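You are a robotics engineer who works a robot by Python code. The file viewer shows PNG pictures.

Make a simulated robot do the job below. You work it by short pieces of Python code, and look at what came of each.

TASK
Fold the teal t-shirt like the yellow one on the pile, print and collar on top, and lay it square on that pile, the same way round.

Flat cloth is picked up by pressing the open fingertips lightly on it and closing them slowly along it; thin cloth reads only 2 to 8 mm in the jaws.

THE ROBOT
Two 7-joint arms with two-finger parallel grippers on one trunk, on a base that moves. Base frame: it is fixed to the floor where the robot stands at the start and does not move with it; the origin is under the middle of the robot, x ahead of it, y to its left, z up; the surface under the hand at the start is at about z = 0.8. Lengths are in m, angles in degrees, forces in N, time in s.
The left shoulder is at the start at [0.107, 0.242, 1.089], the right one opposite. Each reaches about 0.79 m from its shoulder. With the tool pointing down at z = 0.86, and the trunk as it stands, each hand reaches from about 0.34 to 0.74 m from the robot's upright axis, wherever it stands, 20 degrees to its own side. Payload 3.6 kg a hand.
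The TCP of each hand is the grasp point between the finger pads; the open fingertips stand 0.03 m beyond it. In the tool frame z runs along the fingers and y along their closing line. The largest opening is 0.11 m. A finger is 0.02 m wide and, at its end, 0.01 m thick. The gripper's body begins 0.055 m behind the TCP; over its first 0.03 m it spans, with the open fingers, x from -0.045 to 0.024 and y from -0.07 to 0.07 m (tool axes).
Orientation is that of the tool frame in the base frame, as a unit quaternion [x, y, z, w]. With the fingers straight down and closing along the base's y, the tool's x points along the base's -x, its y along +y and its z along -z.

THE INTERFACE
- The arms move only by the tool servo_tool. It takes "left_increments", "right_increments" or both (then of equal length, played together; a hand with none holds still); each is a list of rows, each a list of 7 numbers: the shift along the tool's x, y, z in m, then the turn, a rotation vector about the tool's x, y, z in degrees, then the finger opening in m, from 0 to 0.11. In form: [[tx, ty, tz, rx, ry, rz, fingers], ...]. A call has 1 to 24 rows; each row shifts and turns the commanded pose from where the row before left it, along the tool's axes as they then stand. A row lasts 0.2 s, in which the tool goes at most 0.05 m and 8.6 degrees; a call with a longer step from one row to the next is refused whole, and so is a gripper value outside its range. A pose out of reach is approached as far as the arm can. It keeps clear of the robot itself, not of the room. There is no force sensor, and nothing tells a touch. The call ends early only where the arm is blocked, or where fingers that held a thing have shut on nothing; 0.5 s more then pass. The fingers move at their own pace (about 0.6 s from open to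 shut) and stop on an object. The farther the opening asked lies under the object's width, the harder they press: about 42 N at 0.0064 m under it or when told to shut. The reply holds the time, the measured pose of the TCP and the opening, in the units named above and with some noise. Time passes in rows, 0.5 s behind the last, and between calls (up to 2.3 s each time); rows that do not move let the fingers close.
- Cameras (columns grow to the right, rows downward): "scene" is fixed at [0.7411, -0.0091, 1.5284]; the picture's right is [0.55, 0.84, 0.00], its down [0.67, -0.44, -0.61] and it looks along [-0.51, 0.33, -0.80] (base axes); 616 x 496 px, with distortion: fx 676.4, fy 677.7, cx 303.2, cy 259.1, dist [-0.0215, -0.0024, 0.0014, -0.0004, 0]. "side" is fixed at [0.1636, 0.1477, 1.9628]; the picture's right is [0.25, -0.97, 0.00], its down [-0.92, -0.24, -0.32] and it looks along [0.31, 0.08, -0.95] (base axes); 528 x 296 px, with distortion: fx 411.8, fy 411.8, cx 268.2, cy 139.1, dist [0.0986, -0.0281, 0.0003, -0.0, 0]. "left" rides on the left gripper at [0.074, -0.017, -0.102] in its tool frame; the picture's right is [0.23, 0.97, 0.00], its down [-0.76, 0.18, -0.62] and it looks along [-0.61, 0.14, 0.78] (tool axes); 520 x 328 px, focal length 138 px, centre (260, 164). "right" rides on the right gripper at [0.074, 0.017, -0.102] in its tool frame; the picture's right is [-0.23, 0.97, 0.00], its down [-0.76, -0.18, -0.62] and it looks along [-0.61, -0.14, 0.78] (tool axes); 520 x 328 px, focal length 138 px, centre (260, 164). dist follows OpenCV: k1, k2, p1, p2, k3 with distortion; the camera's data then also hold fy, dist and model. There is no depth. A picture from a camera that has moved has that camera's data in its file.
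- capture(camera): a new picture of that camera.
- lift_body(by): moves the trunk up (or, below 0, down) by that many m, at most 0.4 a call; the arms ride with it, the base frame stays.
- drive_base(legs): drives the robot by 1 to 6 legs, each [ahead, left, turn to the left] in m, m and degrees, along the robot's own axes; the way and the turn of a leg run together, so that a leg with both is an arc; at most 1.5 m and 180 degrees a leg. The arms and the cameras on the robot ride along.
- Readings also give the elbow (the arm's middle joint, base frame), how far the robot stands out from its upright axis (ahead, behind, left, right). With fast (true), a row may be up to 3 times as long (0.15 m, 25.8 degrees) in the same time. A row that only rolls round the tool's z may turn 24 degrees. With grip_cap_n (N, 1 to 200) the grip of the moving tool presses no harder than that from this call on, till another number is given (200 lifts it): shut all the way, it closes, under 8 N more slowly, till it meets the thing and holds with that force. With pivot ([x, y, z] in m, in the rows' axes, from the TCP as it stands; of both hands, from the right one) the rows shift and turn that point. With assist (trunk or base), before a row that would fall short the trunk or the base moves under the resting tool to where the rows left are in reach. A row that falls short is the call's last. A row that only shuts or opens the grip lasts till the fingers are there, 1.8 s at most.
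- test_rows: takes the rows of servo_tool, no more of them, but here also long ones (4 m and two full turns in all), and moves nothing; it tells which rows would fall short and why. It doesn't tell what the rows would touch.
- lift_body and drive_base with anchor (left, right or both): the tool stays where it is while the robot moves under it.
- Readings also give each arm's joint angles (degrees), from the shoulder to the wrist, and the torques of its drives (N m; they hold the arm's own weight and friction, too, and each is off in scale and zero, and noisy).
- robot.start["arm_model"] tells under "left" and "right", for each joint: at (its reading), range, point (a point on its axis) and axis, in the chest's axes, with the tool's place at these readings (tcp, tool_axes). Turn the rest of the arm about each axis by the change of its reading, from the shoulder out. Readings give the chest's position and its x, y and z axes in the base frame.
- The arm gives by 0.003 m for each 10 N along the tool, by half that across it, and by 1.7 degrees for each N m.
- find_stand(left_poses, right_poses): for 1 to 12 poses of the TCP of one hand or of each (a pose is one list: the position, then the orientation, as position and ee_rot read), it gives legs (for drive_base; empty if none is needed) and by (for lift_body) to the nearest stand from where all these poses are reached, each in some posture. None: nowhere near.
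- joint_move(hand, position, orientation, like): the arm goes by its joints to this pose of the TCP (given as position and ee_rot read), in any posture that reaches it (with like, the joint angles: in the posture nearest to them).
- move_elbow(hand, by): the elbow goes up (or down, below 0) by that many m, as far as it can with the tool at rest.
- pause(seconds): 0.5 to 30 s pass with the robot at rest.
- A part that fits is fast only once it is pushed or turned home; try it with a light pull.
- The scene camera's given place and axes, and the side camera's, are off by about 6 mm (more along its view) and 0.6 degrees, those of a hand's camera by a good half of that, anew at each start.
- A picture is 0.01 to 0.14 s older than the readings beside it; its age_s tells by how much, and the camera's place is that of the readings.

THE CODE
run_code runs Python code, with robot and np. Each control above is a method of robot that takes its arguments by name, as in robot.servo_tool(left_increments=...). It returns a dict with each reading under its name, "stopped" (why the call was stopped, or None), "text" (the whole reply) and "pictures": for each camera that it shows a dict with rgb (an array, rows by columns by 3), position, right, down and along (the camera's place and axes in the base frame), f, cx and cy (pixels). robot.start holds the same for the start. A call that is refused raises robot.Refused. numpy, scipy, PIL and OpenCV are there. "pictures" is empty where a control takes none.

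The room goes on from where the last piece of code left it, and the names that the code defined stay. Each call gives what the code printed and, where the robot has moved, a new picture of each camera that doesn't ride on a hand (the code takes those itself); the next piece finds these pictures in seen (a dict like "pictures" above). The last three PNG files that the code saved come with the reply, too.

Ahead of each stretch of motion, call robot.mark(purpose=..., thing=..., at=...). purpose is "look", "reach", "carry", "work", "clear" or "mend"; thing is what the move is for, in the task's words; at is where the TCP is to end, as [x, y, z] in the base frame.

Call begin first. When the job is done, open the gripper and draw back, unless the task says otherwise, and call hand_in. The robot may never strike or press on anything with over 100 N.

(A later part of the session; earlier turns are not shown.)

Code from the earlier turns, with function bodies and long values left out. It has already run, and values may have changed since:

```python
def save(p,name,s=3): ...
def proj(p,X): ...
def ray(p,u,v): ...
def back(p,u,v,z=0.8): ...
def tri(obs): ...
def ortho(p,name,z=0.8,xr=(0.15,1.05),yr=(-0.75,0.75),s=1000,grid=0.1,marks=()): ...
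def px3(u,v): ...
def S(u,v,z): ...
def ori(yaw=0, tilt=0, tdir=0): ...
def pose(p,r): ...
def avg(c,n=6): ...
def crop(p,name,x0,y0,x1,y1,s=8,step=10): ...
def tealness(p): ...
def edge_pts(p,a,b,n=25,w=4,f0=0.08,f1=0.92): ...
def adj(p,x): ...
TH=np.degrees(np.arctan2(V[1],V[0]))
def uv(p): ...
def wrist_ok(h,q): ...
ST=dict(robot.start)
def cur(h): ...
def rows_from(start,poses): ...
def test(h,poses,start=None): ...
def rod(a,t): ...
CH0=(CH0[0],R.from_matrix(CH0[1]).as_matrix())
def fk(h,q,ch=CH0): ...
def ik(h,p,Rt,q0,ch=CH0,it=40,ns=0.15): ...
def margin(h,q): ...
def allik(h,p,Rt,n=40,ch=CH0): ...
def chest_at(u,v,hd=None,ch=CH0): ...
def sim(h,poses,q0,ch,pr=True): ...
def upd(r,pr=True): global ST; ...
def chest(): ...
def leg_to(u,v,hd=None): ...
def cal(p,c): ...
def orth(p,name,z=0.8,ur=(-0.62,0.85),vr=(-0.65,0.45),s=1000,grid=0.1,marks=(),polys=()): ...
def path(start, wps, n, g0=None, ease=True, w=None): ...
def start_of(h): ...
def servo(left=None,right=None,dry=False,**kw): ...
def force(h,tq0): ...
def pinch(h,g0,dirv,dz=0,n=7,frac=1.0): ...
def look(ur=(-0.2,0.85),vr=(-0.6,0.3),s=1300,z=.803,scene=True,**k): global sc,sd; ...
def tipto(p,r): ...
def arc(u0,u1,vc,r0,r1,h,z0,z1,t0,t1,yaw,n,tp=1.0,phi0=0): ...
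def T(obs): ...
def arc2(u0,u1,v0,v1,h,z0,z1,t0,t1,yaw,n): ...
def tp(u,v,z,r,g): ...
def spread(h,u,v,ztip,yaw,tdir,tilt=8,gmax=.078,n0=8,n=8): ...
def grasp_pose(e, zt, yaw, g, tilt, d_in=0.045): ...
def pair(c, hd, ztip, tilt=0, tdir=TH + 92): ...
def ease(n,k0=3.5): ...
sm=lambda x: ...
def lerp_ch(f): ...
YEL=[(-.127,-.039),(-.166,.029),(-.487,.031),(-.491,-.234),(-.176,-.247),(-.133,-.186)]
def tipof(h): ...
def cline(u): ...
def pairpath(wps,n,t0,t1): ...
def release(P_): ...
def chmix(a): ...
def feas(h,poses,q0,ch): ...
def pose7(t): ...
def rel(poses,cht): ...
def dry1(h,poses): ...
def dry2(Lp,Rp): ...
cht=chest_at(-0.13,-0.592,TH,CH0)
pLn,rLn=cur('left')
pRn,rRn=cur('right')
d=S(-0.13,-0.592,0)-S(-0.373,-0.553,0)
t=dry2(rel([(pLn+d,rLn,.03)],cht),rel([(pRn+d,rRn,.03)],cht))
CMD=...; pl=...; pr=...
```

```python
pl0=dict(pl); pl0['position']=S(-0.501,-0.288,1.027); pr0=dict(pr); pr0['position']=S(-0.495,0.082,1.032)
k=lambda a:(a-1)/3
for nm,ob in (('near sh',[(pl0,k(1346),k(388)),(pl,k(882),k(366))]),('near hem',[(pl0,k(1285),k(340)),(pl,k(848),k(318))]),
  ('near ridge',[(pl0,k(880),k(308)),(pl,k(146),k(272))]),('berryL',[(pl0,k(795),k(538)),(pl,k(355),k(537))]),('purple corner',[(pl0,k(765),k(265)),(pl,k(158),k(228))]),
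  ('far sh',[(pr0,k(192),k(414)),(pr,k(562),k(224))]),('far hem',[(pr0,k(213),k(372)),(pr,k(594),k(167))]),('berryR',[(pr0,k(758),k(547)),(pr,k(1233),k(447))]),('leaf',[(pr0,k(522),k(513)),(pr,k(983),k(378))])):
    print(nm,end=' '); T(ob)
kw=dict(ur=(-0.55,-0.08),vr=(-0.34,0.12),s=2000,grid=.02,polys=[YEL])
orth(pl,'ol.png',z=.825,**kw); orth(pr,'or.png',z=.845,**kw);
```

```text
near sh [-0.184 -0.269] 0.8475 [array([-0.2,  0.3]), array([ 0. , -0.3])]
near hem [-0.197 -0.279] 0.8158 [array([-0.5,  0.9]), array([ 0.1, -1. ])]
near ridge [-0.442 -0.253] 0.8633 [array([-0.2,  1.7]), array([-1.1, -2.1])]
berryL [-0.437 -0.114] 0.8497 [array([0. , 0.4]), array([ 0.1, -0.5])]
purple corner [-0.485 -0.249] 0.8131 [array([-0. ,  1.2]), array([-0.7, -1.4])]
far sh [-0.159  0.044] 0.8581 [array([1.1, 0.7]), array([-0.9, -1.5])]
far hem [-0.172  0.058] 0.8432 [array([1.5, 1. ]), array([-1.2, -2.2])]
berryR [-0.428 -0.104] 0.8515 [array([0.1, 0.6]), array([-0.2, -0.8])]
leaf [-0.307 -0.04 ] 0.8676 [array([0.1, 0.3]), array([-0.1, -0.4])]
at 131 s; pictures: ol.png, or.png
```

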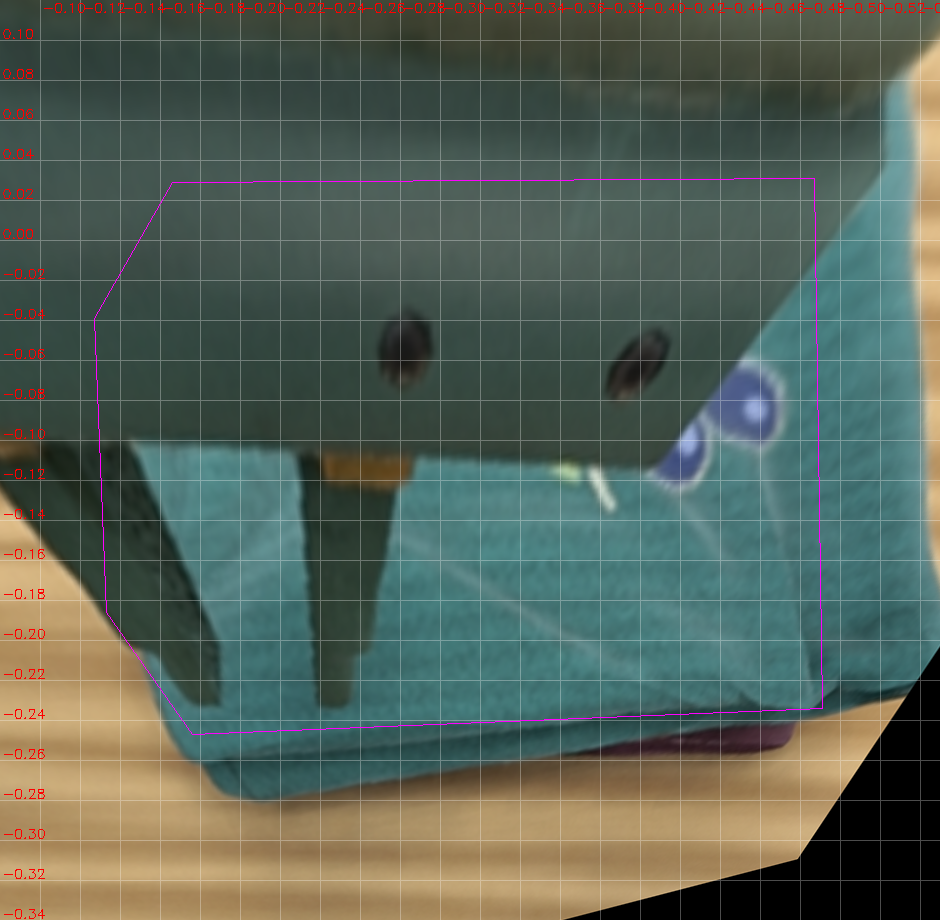

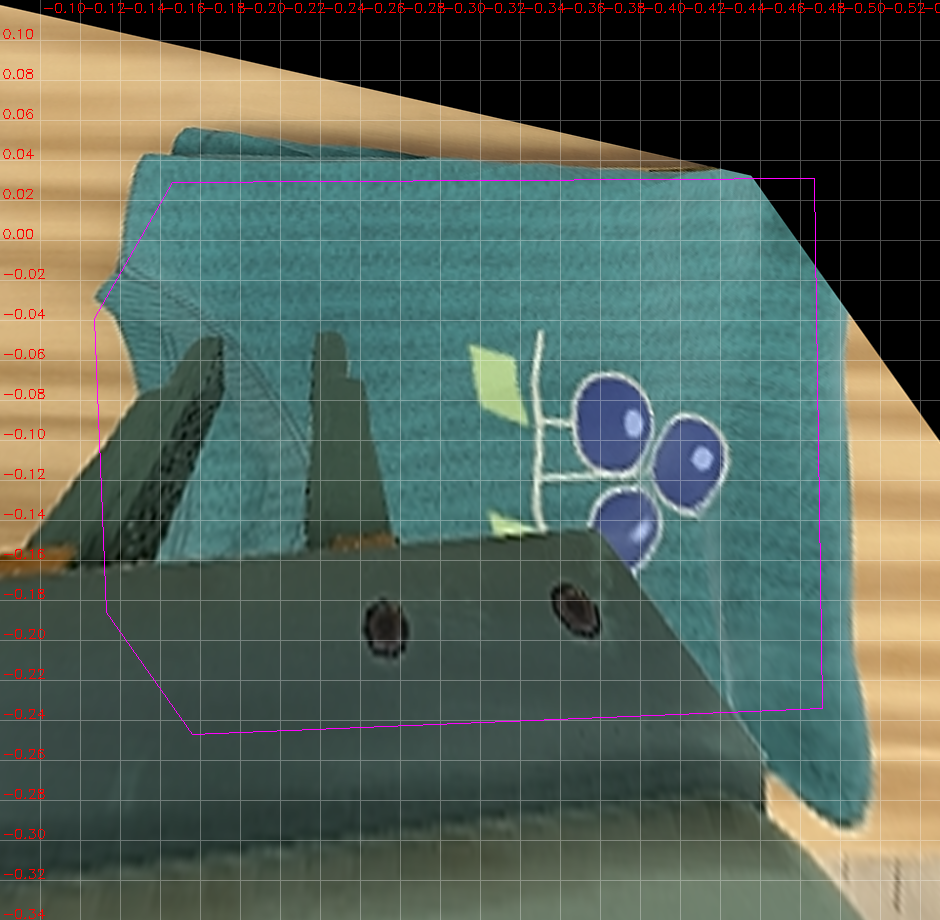

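```python
rl=ori(TH,0,TH+90); rr=ori(TH+180,0,TH+90)
L1=path(start_of('left'),[tp(-.246,-.295,.885,rl,.055),tp(-.25,-.303,.85,rl,.06),tp(-.25,-.300,.805,rl,.06)],9,g0=.0285)
R1=path(start_of('right'),[tp(-.222,.06,.895,rr,.045),tp(-.218,.082,.868,rr,.05),tp(-.218,.078,.826,rr,.05)],9,g0=.0304)
L2=path(L1[-1][:2],[tp(-.25,-.288,.807,rl,.06),tp(-.25,-.266,.830,rl,.06)],8,g0=.06)
R2=path(R1[-1][:2],[tp(-.218,.067,.827,rr,.05),tp(-.218,.047,.840,rr,.05)],8,g0=.05)
t=servo(L1+L2,R1+R2,dry=True)
if 'short' not in t:
    robot.mark(purpose='reach',thing='side edges of the teal t-shirt',at=[float(x) for x in L1[-1][0]])
    r=servo(L1,R1)
    pl1=avg('left',3); pr1=avg('right',3)
    ok=not r['stopped'] and all(np.linalg.norm(cur(h)[0]-CMD[h][0])<.004 for h in('left','right'))
    if ok:
        robot.mark(purpose='work',thing='square the sides of the teal t-shirt on the pile',at=[float(x) for x in L2[-1][0]])
        r=servo(L2,R2)
    pl=avg('left',4); pr=avg('right',4); sd=cal(avg('side',4),'side')
    save(np.vstack([pl1['rgb'][:230],pl['rgb'][:230]]),'l.png',3); save(np.vstack([pr1['rgb'][:230],pr['rgb'][:230]]),'r.png',3); crop(sd,'a.png',390,100,528,290,s=6)
```

```text
left rows 17 max step 0.019 1.6
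right rows 17 max step 0.025 1.0
every row is in reach
left rows 9 max step 0.019 1.6
right rows 9 max step 0.025 1.0
stopped None t 133.2
  left uv [-0.2501 -0.2999] z 0.8344 g 0.0605 q [ 100.  -14.  -98.  105.  115. -101.  150.] tq [11.69, 0.54, 6.42, 0.77, 0.03, 0.07, -0.03]
  right uv [-0.2183  0.0774] z 0.8557 g 0.0493 q [  88.    2.  -55.   43.   96. -123. -104.] tq [17.57, -0.44, 3.91, 4.05, -0.02, -0.01, 0.05]
  base [-0.128 -0.591] 4.8 chest [0.0921, -0.2386, 1.0907]
   left meas-cmd uvz mm [-0.1  0.1 -0.6] deg [-0.   0.2  0.1]
   right meas-cmd uvz mm [-0.3 -0.6 -0.3] deg [ 0.1 -0.2 -0.3]
left rows 8 max step 0.008 0.0
right rows 8 max step 0.006 0.0
stopped None t 135.3
  left uv [-0.2503 -0.2661] z 0.8587 g 0.0605 q [ 102.  -11.  -95.  101.  119. -104.  145.] tq [12.9, 0.26, 6.49, 0.5, -0.02, -0.03, -0.02]
  right uv [-0.2187  0.0468] z 0.8696 g 0.0493 q [  86.    8.  -57.   60.  106. -132.  -90.] tq [17.31, -0.98, 5.22, 3.07, 0.04, -0.04, -0.01]
  base [-0.128 -0.591] 4.7 chest [0.0919, -0.2386, 1.0913]
   left meas-cmd uvz mm [-0.3 -0.1 -1.3] deg [-0.   0.2  0.1]
   right meas-cmd uvz mm [-0.7 -0.2 -0.4] deg [ 0.1 -0.2 -0.4]
at 135 s; pictures: scene, side, l.png, r.png, a.png
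```

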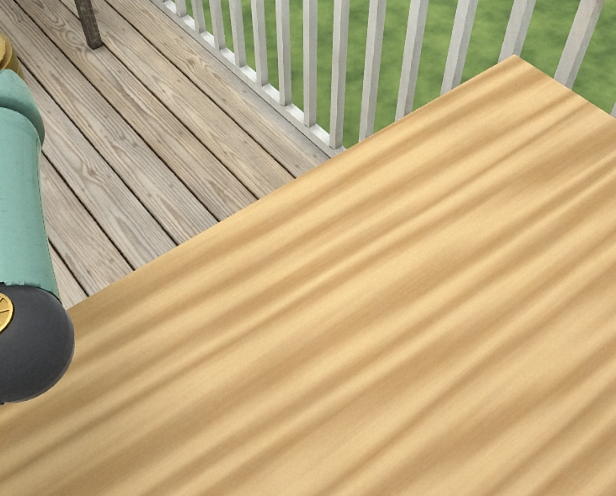

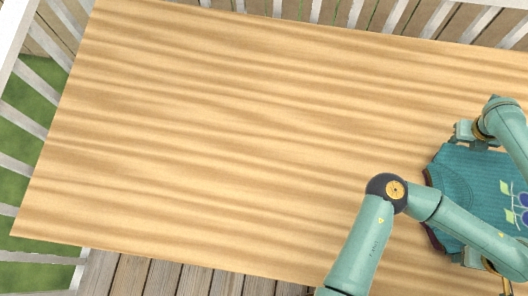

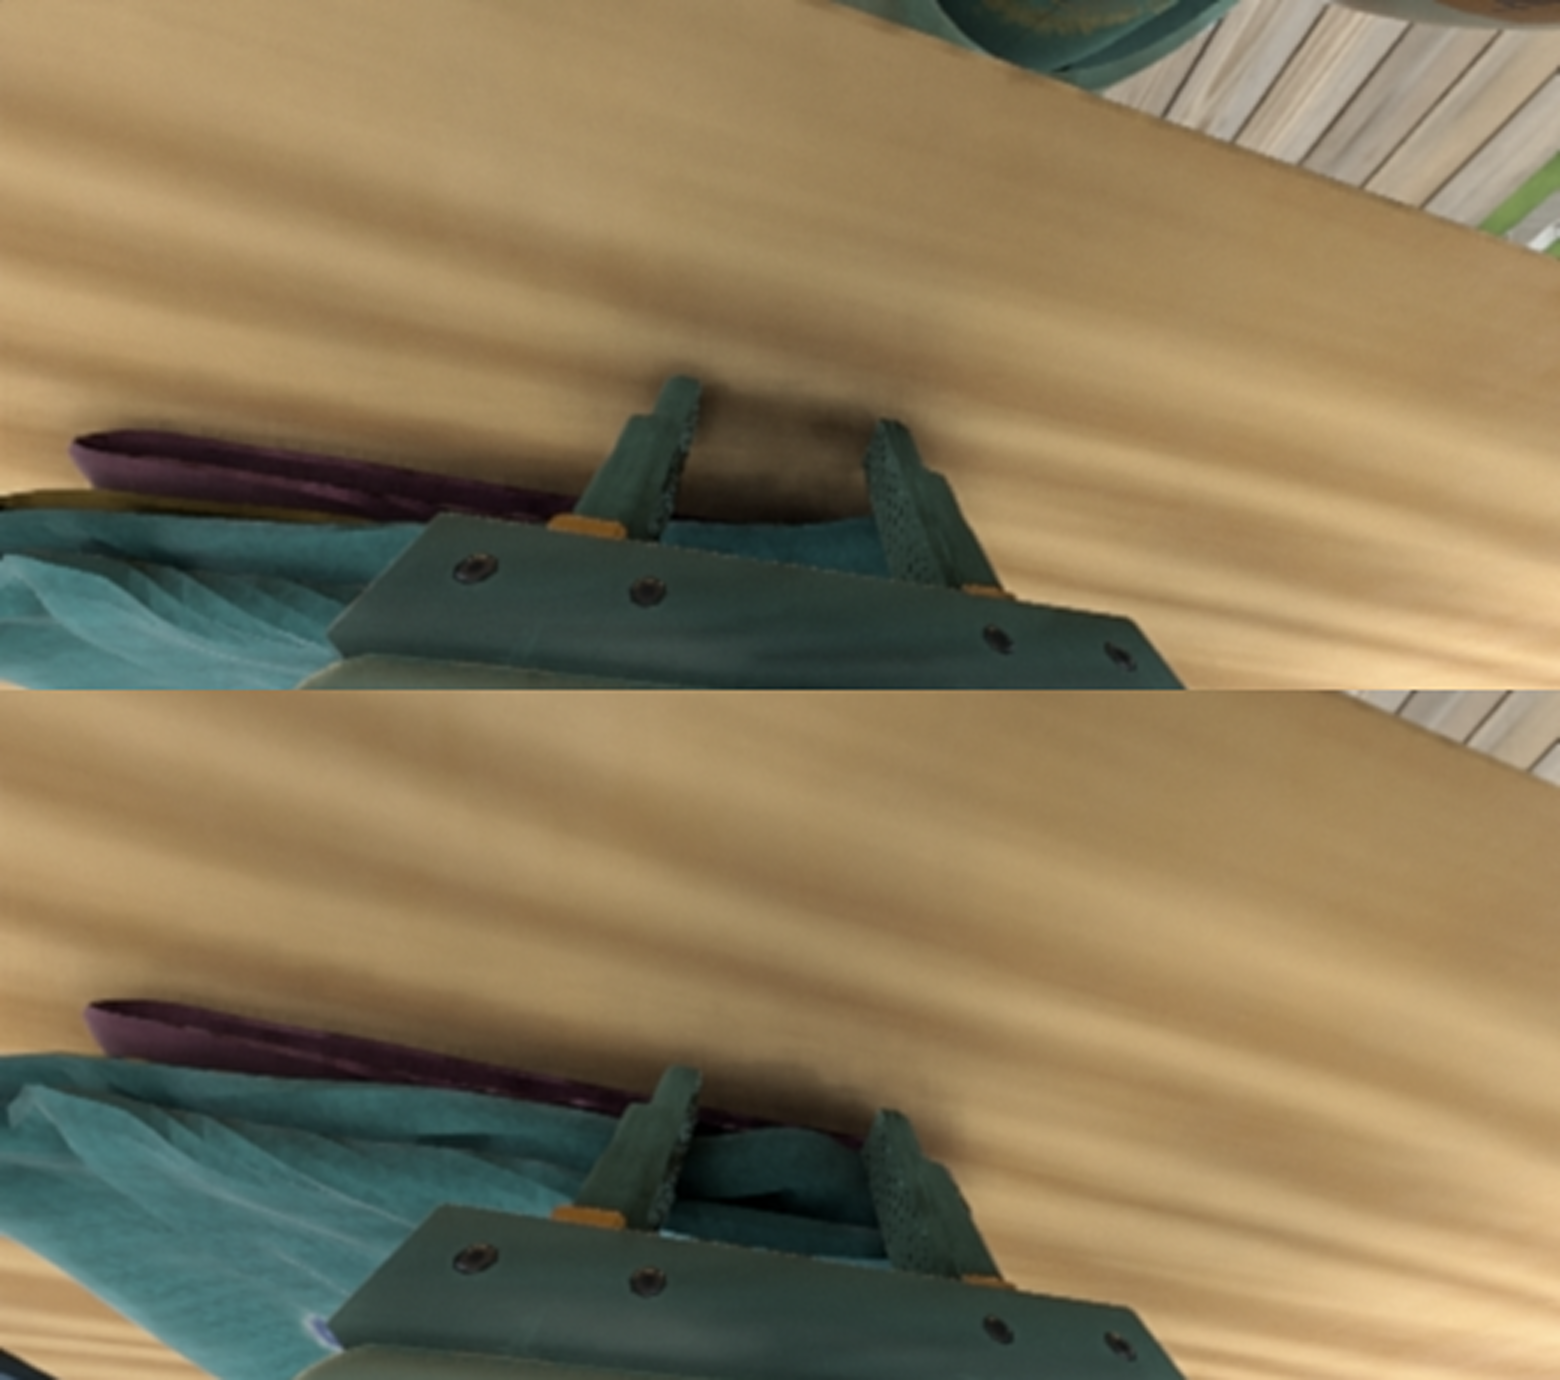

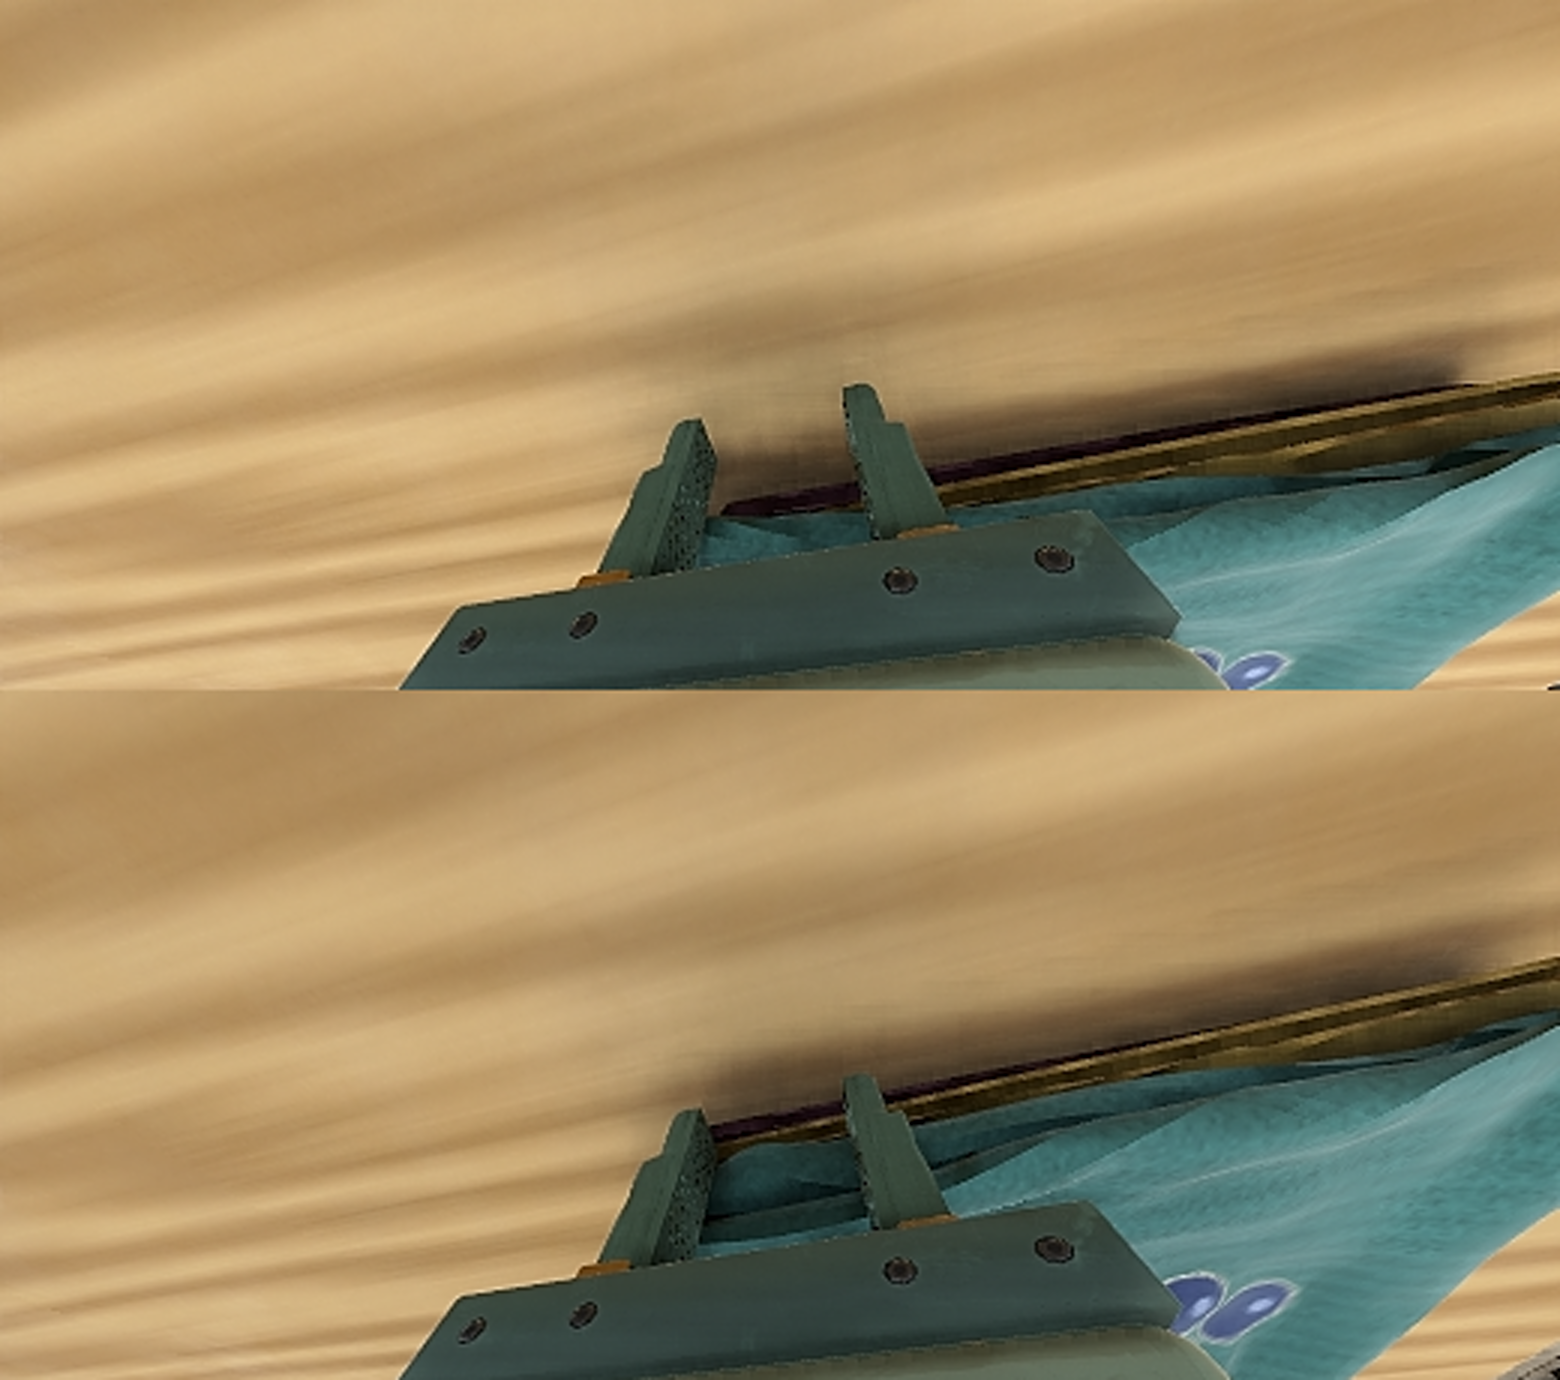

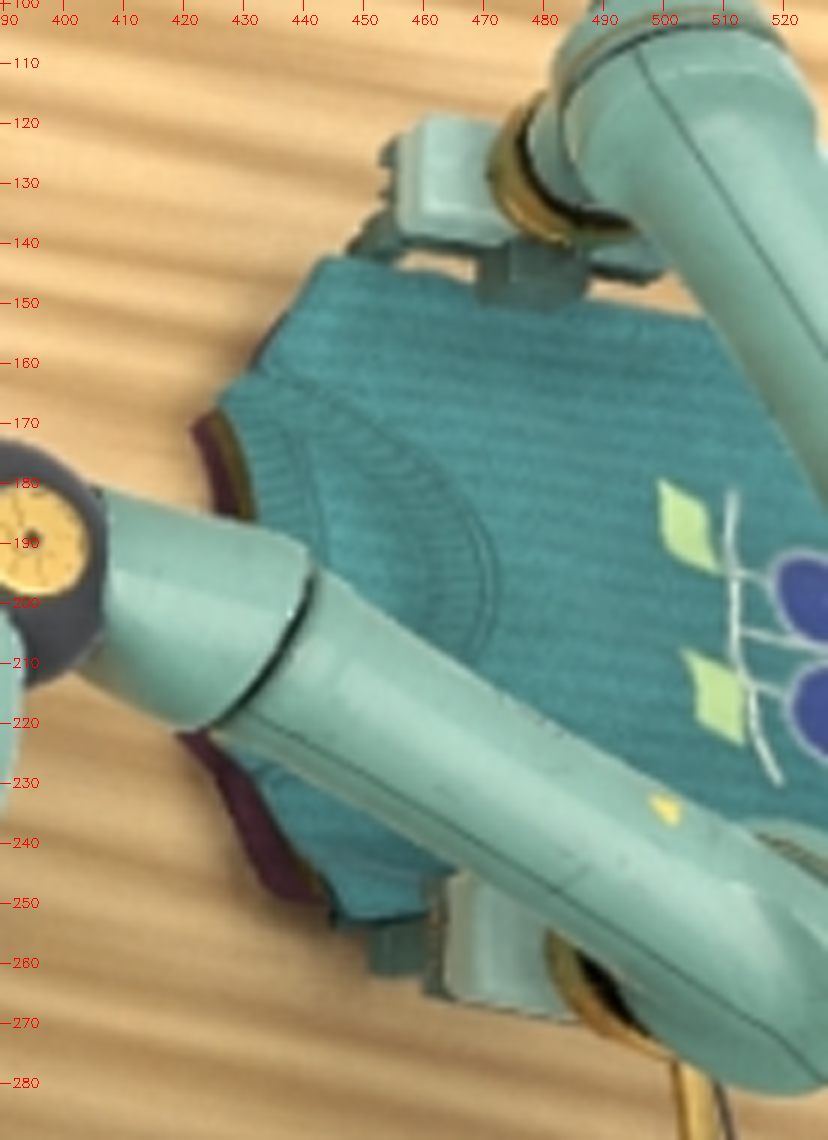

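```python
L3=path(start_of('left'),[tp(-.25,-.288,.836,rl,.06),tp(-.25,-.298,.865,rl,.06)],6,g0=.06)
R3=path(start_of('right'),[tp(-.218,.067,.846,rr,.05),tp(-.218,.077,.875,rr,.05)],6,g0=.05)
t=servo(L3,R3,dry=True)
if 'short' not in t:
    robot.mark(purpose='clear',thing='teal t-shirt',at=[float(x) for x in L3[-1][0]])
    r=servo(L3,R3)
    pl=avg('left',4); pr=avg('right',4); sd=cal(avg('side',4),'side')
    save(np.vstack([pl['rgb'][60:240],pr['rgb'][60:240]]),'l.png',3); crop(sd,'a.png',390,100,528,290,s=6)
    kw=dict(ur=(-0.55,-0.08),vr=(-0.34,0.12),s=2000,grid=.02,polys=[YEL]); orth(sd,'os.png',z=.84,**kw)
```

```text
left rows 6 max step 0.011 0.0
right rows 6 max step 0.011 0.0
every row is in reach
left rows 6 max step 0.011 0.0
right rows 6 max step 0.011 0.0
stopped None t 137.1
  left uv [-0.2495 -0.2981] z 0.894 g 0.0605 q [ 108.  -13.  -92.  106.  125. -104.  151.] tq [11.69, 1.57, 6.27, -0.2, 0.01, 0.02, -0.06]
  right uv [-0.2186  0.0768] z 0.9053 g 0.0493 q [  93.    2.  -54.   44.  103. -131.  -98.] tq [17.97, -1.0, 4.24, 3.35, -0.1, 0.07, -0.01]
  base [-0.128 -0.591] 4.7 chest [0.092, -0.2385, 1.0908]
   left meas-cmd uvz mm [ 0.5 -0.1 -1. ] deg [0.1 0.1 0. ]
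   right meas-cmd uvz mm [-0.6 -0.2  0.3] deg [ 0.1 -0.2 -0.3]
at 137 s; pictures: scene, side, l.png, a.png, os.png
```

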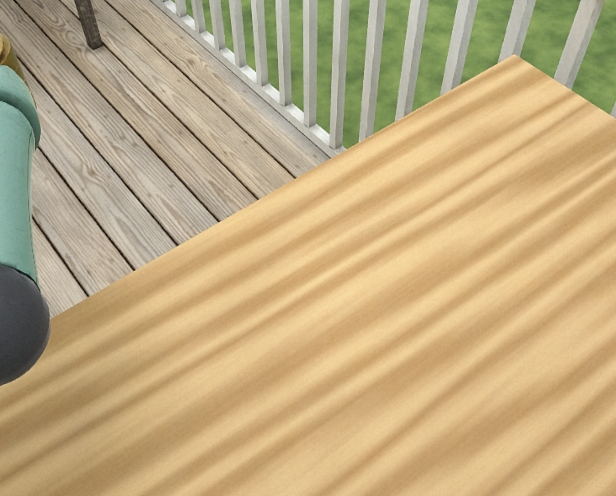

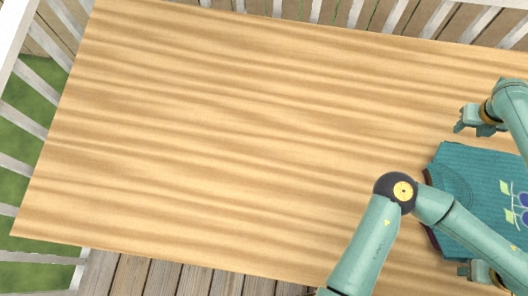

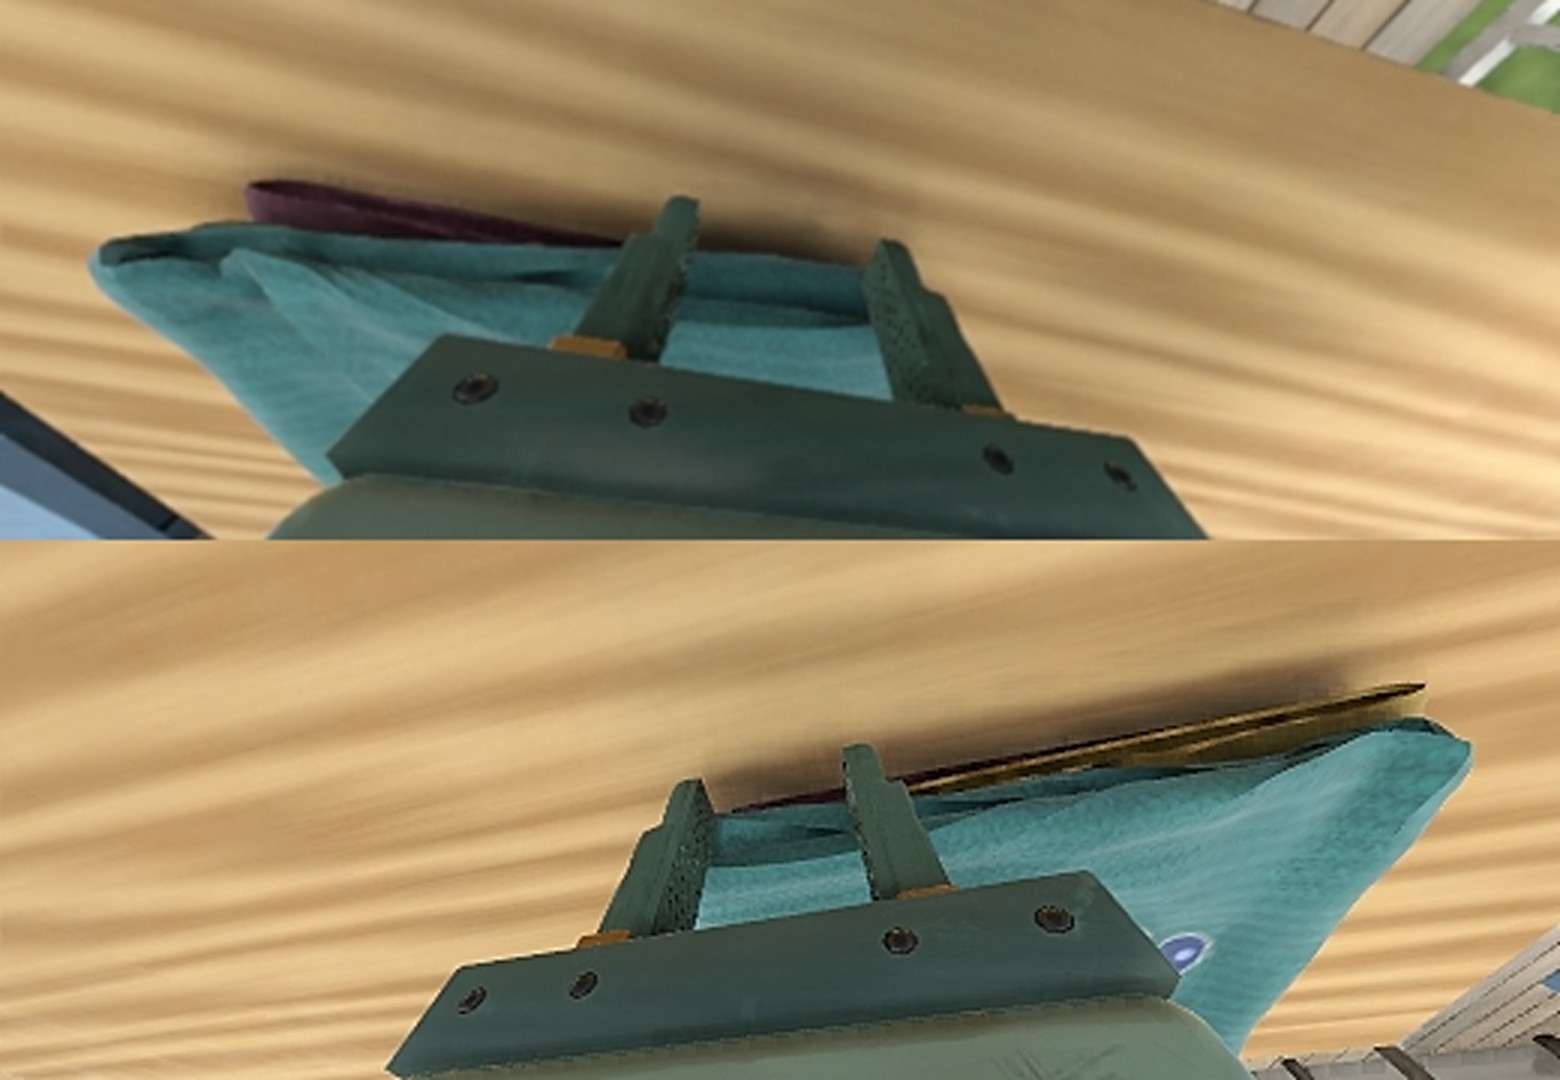

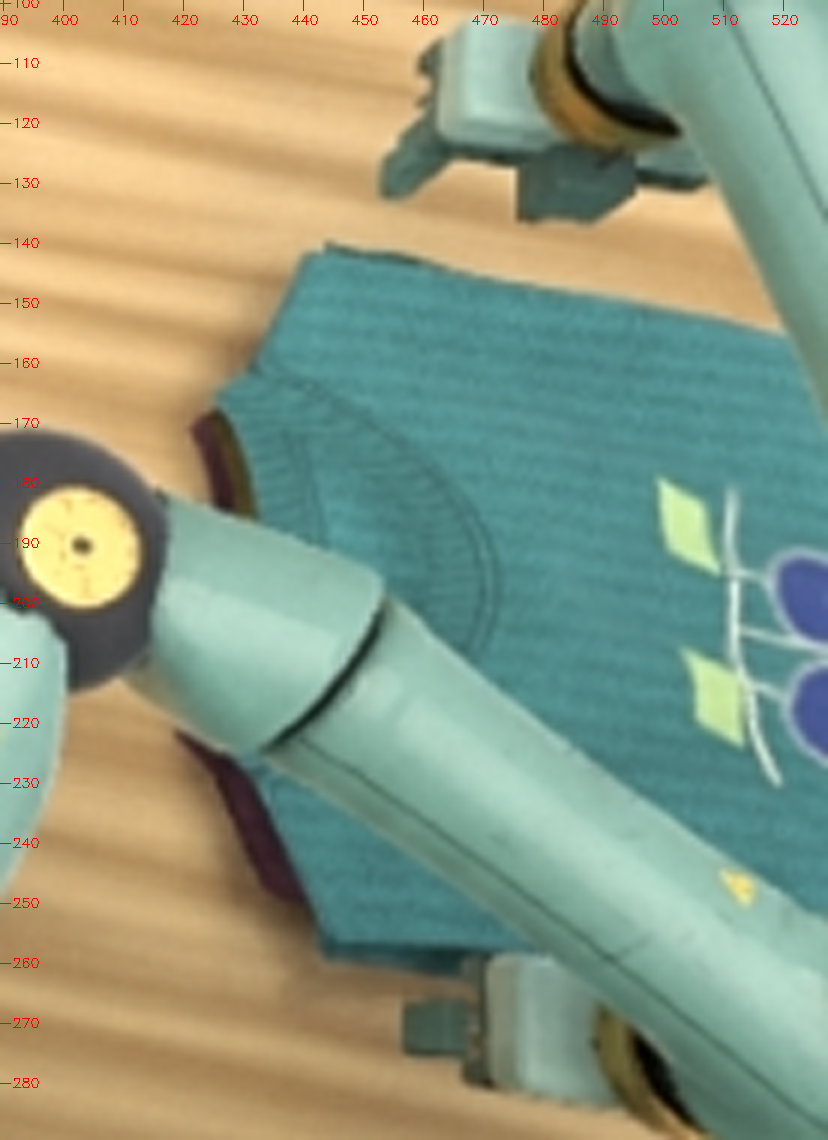

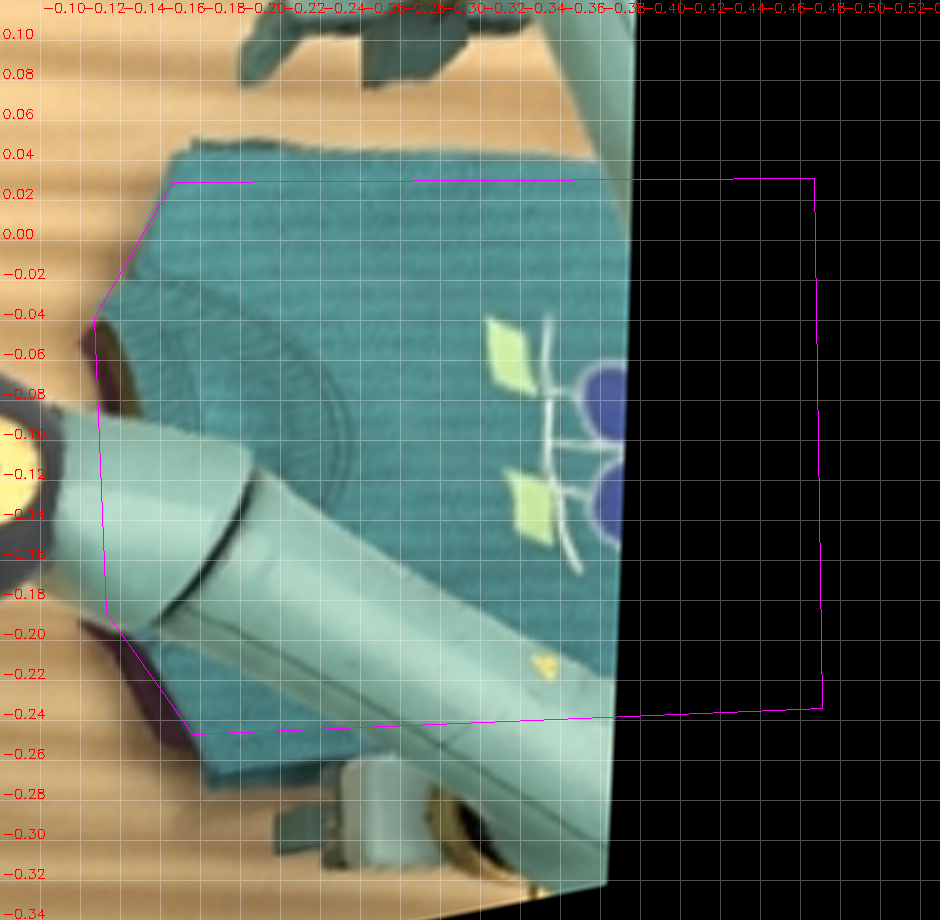

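```python
L4=path(start_of('left'),[tp(-.235,-.295,.925,rl,.085),tp(-.08,-.24,1.0,rl,.11)],9,g0=.06)
R4=path(start_of('right'),[tp(-.225,.072,.935,rr,.08),tp(-.29,.0,1.04,rr,.11)],9,g0=.05)
t=servo(L4,R4,dry=True)
if 'short' not in t:
    robot.mark(purpose='clear',thing='teal t-shirt on the pile',at=[float(x) for x in L4[-1][0]])
    r=servo(L4,R4)
    pl=avg('left',4); pr=avg('right',4); sd=cal(avg('side',4),'side')
    save(np.vstack([pl['rgb'][20:240],pr['rgb'][20:240]]),'l.png',3); crop(sd,'a.png',390,100,528,290,s=6)
    kw=dict(ur=(-0.56,-0.06),vr=(-0.34,0.12),s=1800,grid=.05,polys=[YEL]); orth(pr,'or.png',z=.85,**kw)
```

```text
left rows 9 max step 0.039 0.0
right rows 9 max step 0.030 0.0
every row is in reach
left rows 9 max step 0.039 0.0
right rows 9 max step 0.030 0.0
stopped None t 139.3
  left uv [-0.0793 -0.2404] z 1.0288 g 0.1085 q [ 121.   22.  -79.  123.  152. -117.  143.] tq [13.34, 1.18, 5.26, -2.26, 0.08, -0.07, -0.01]
  right uv [-0.2909 -0.0008] z 1.069 g 0.1075 q [ 118.   26.  -81.   73.  151. -138.  -78.] tq [16.11, -0.62, 6.25, -0.79, 0.05, 0.06, 0.0]
  base [-0.128 -0.591] 4.8 chest [0.0913, -0.2385, 1.0929]
   left meas-cmd uvz mm [ 0.7 -0.4 -1.2] deg [-0.2 -0.   0.2]
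   right meas-cmd uvz mm [-0.9 -0.8 -1. ] deg [ 0.4 -0.2 -0.3]
at 139 s; pictures: scene, side, l.png, a.png, or.png
```

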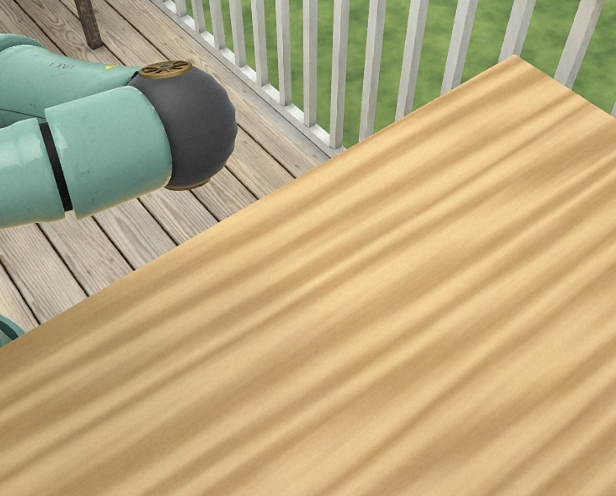

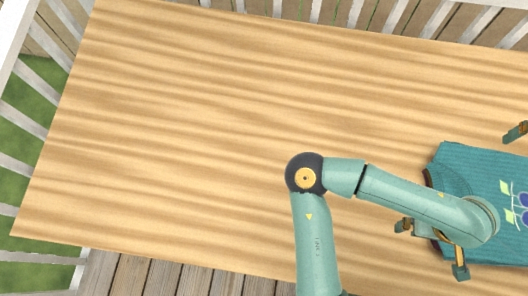

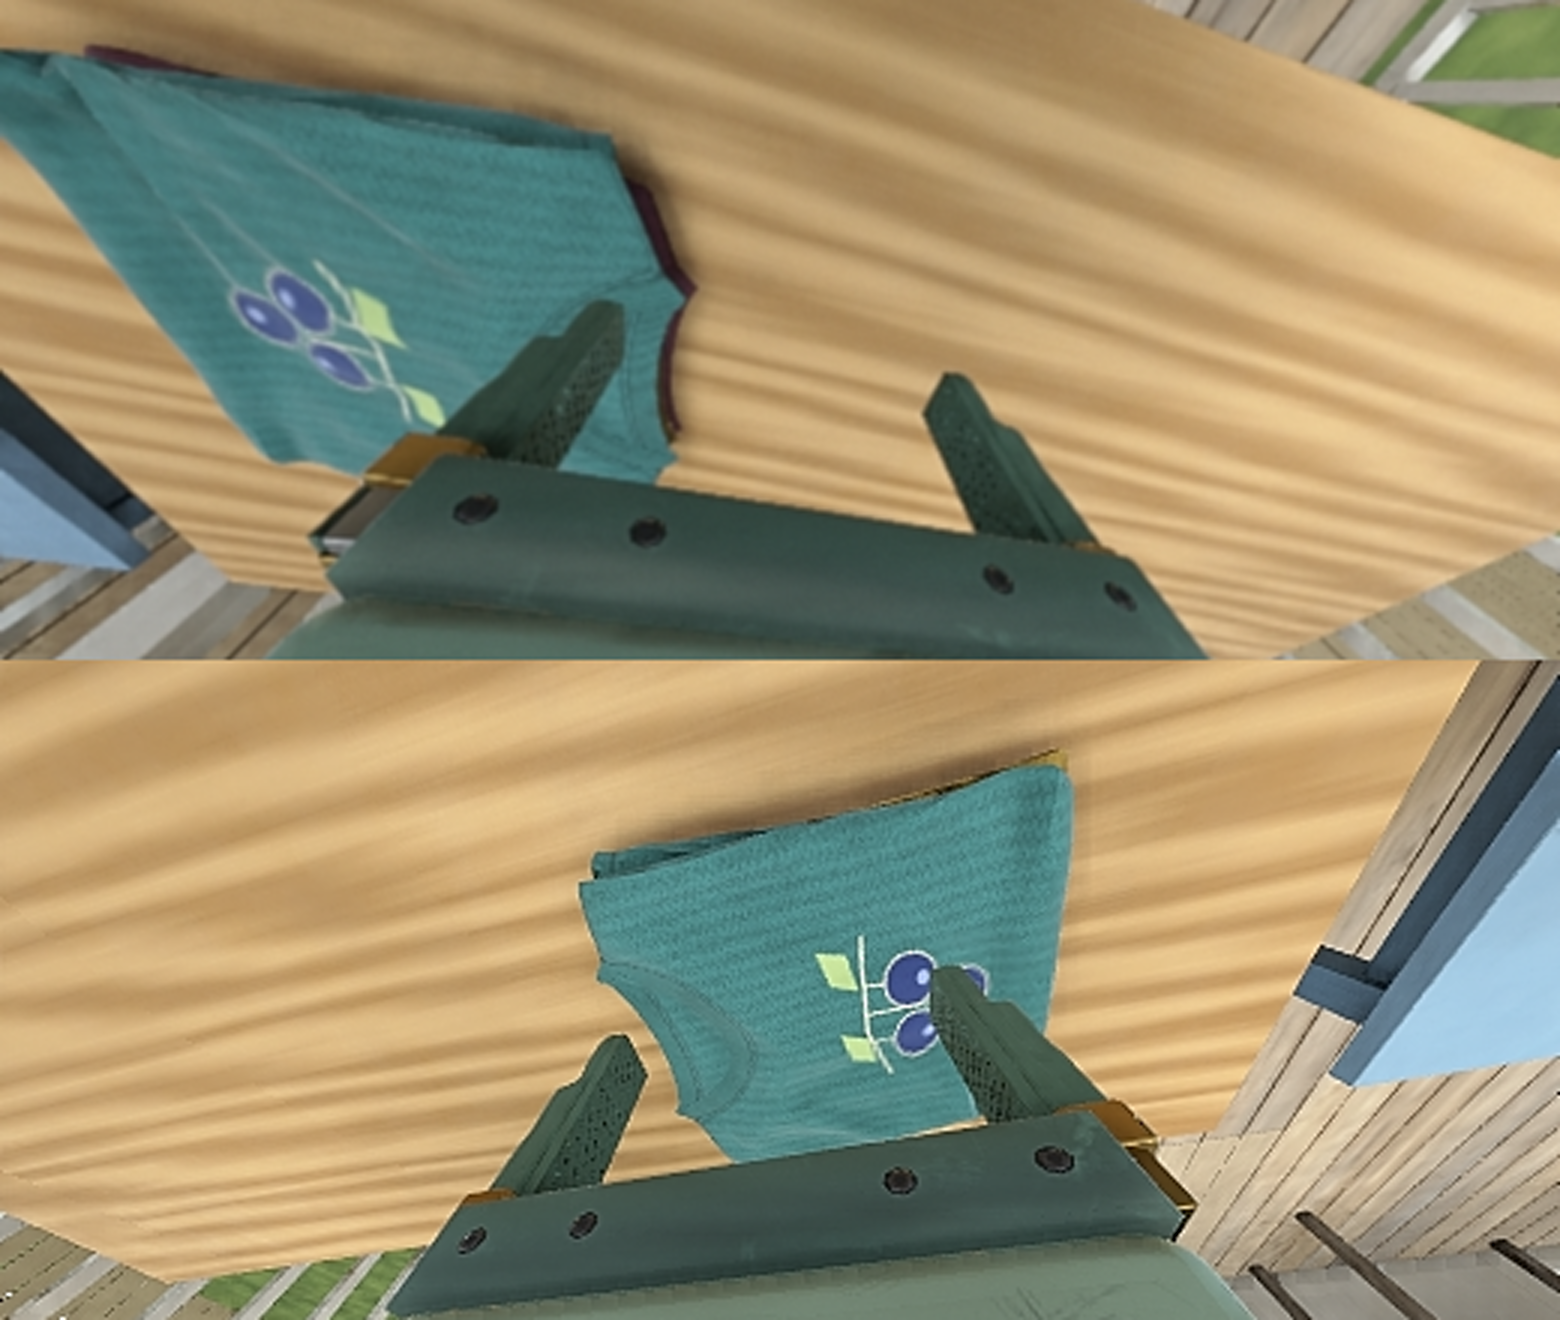

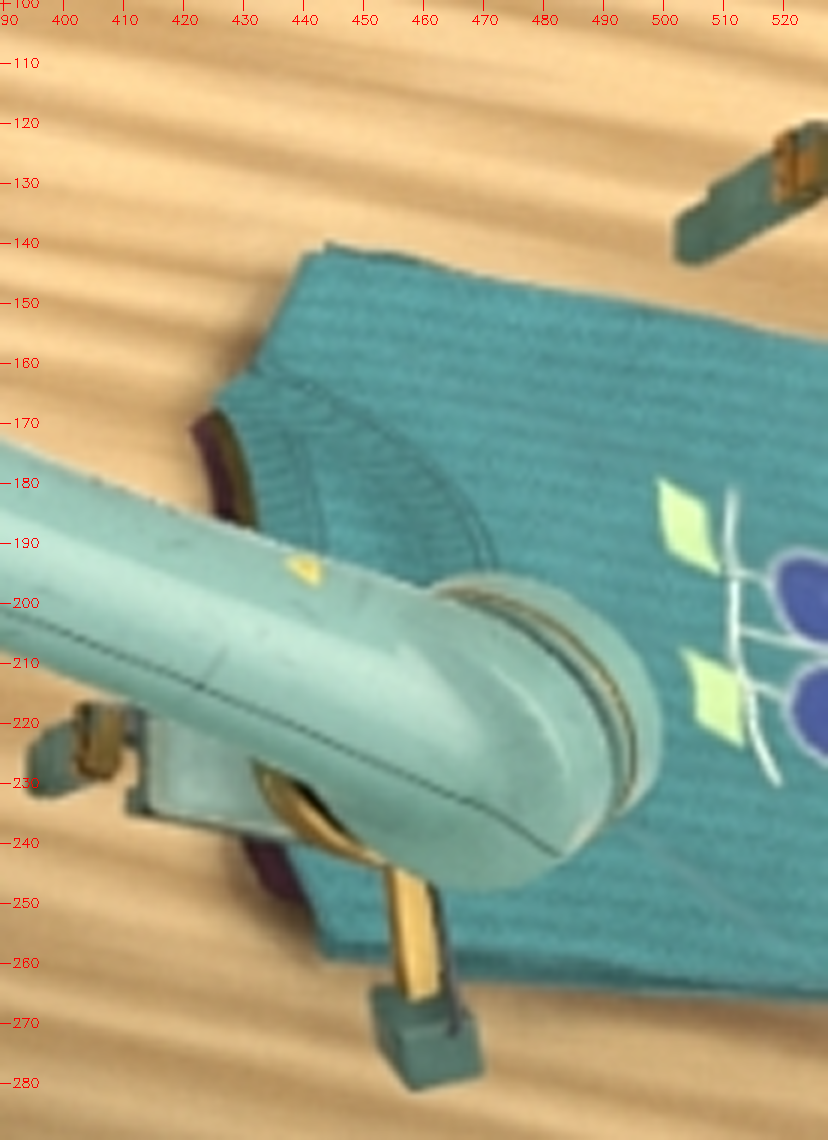

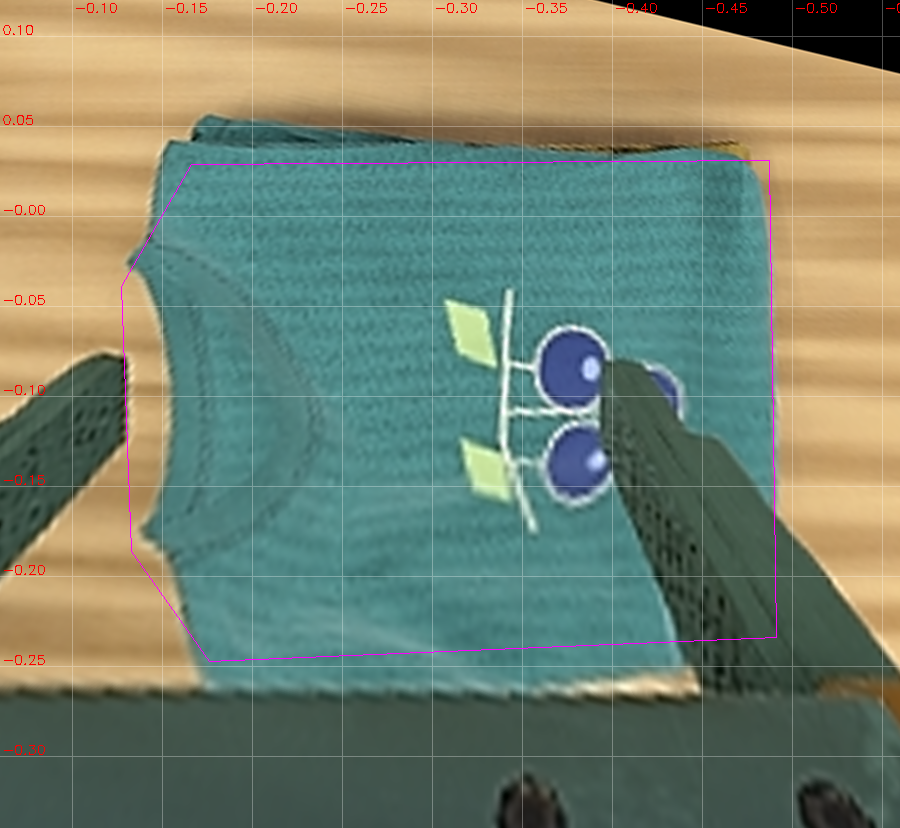

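Request:
hand_in()

```text
Handed in.
```

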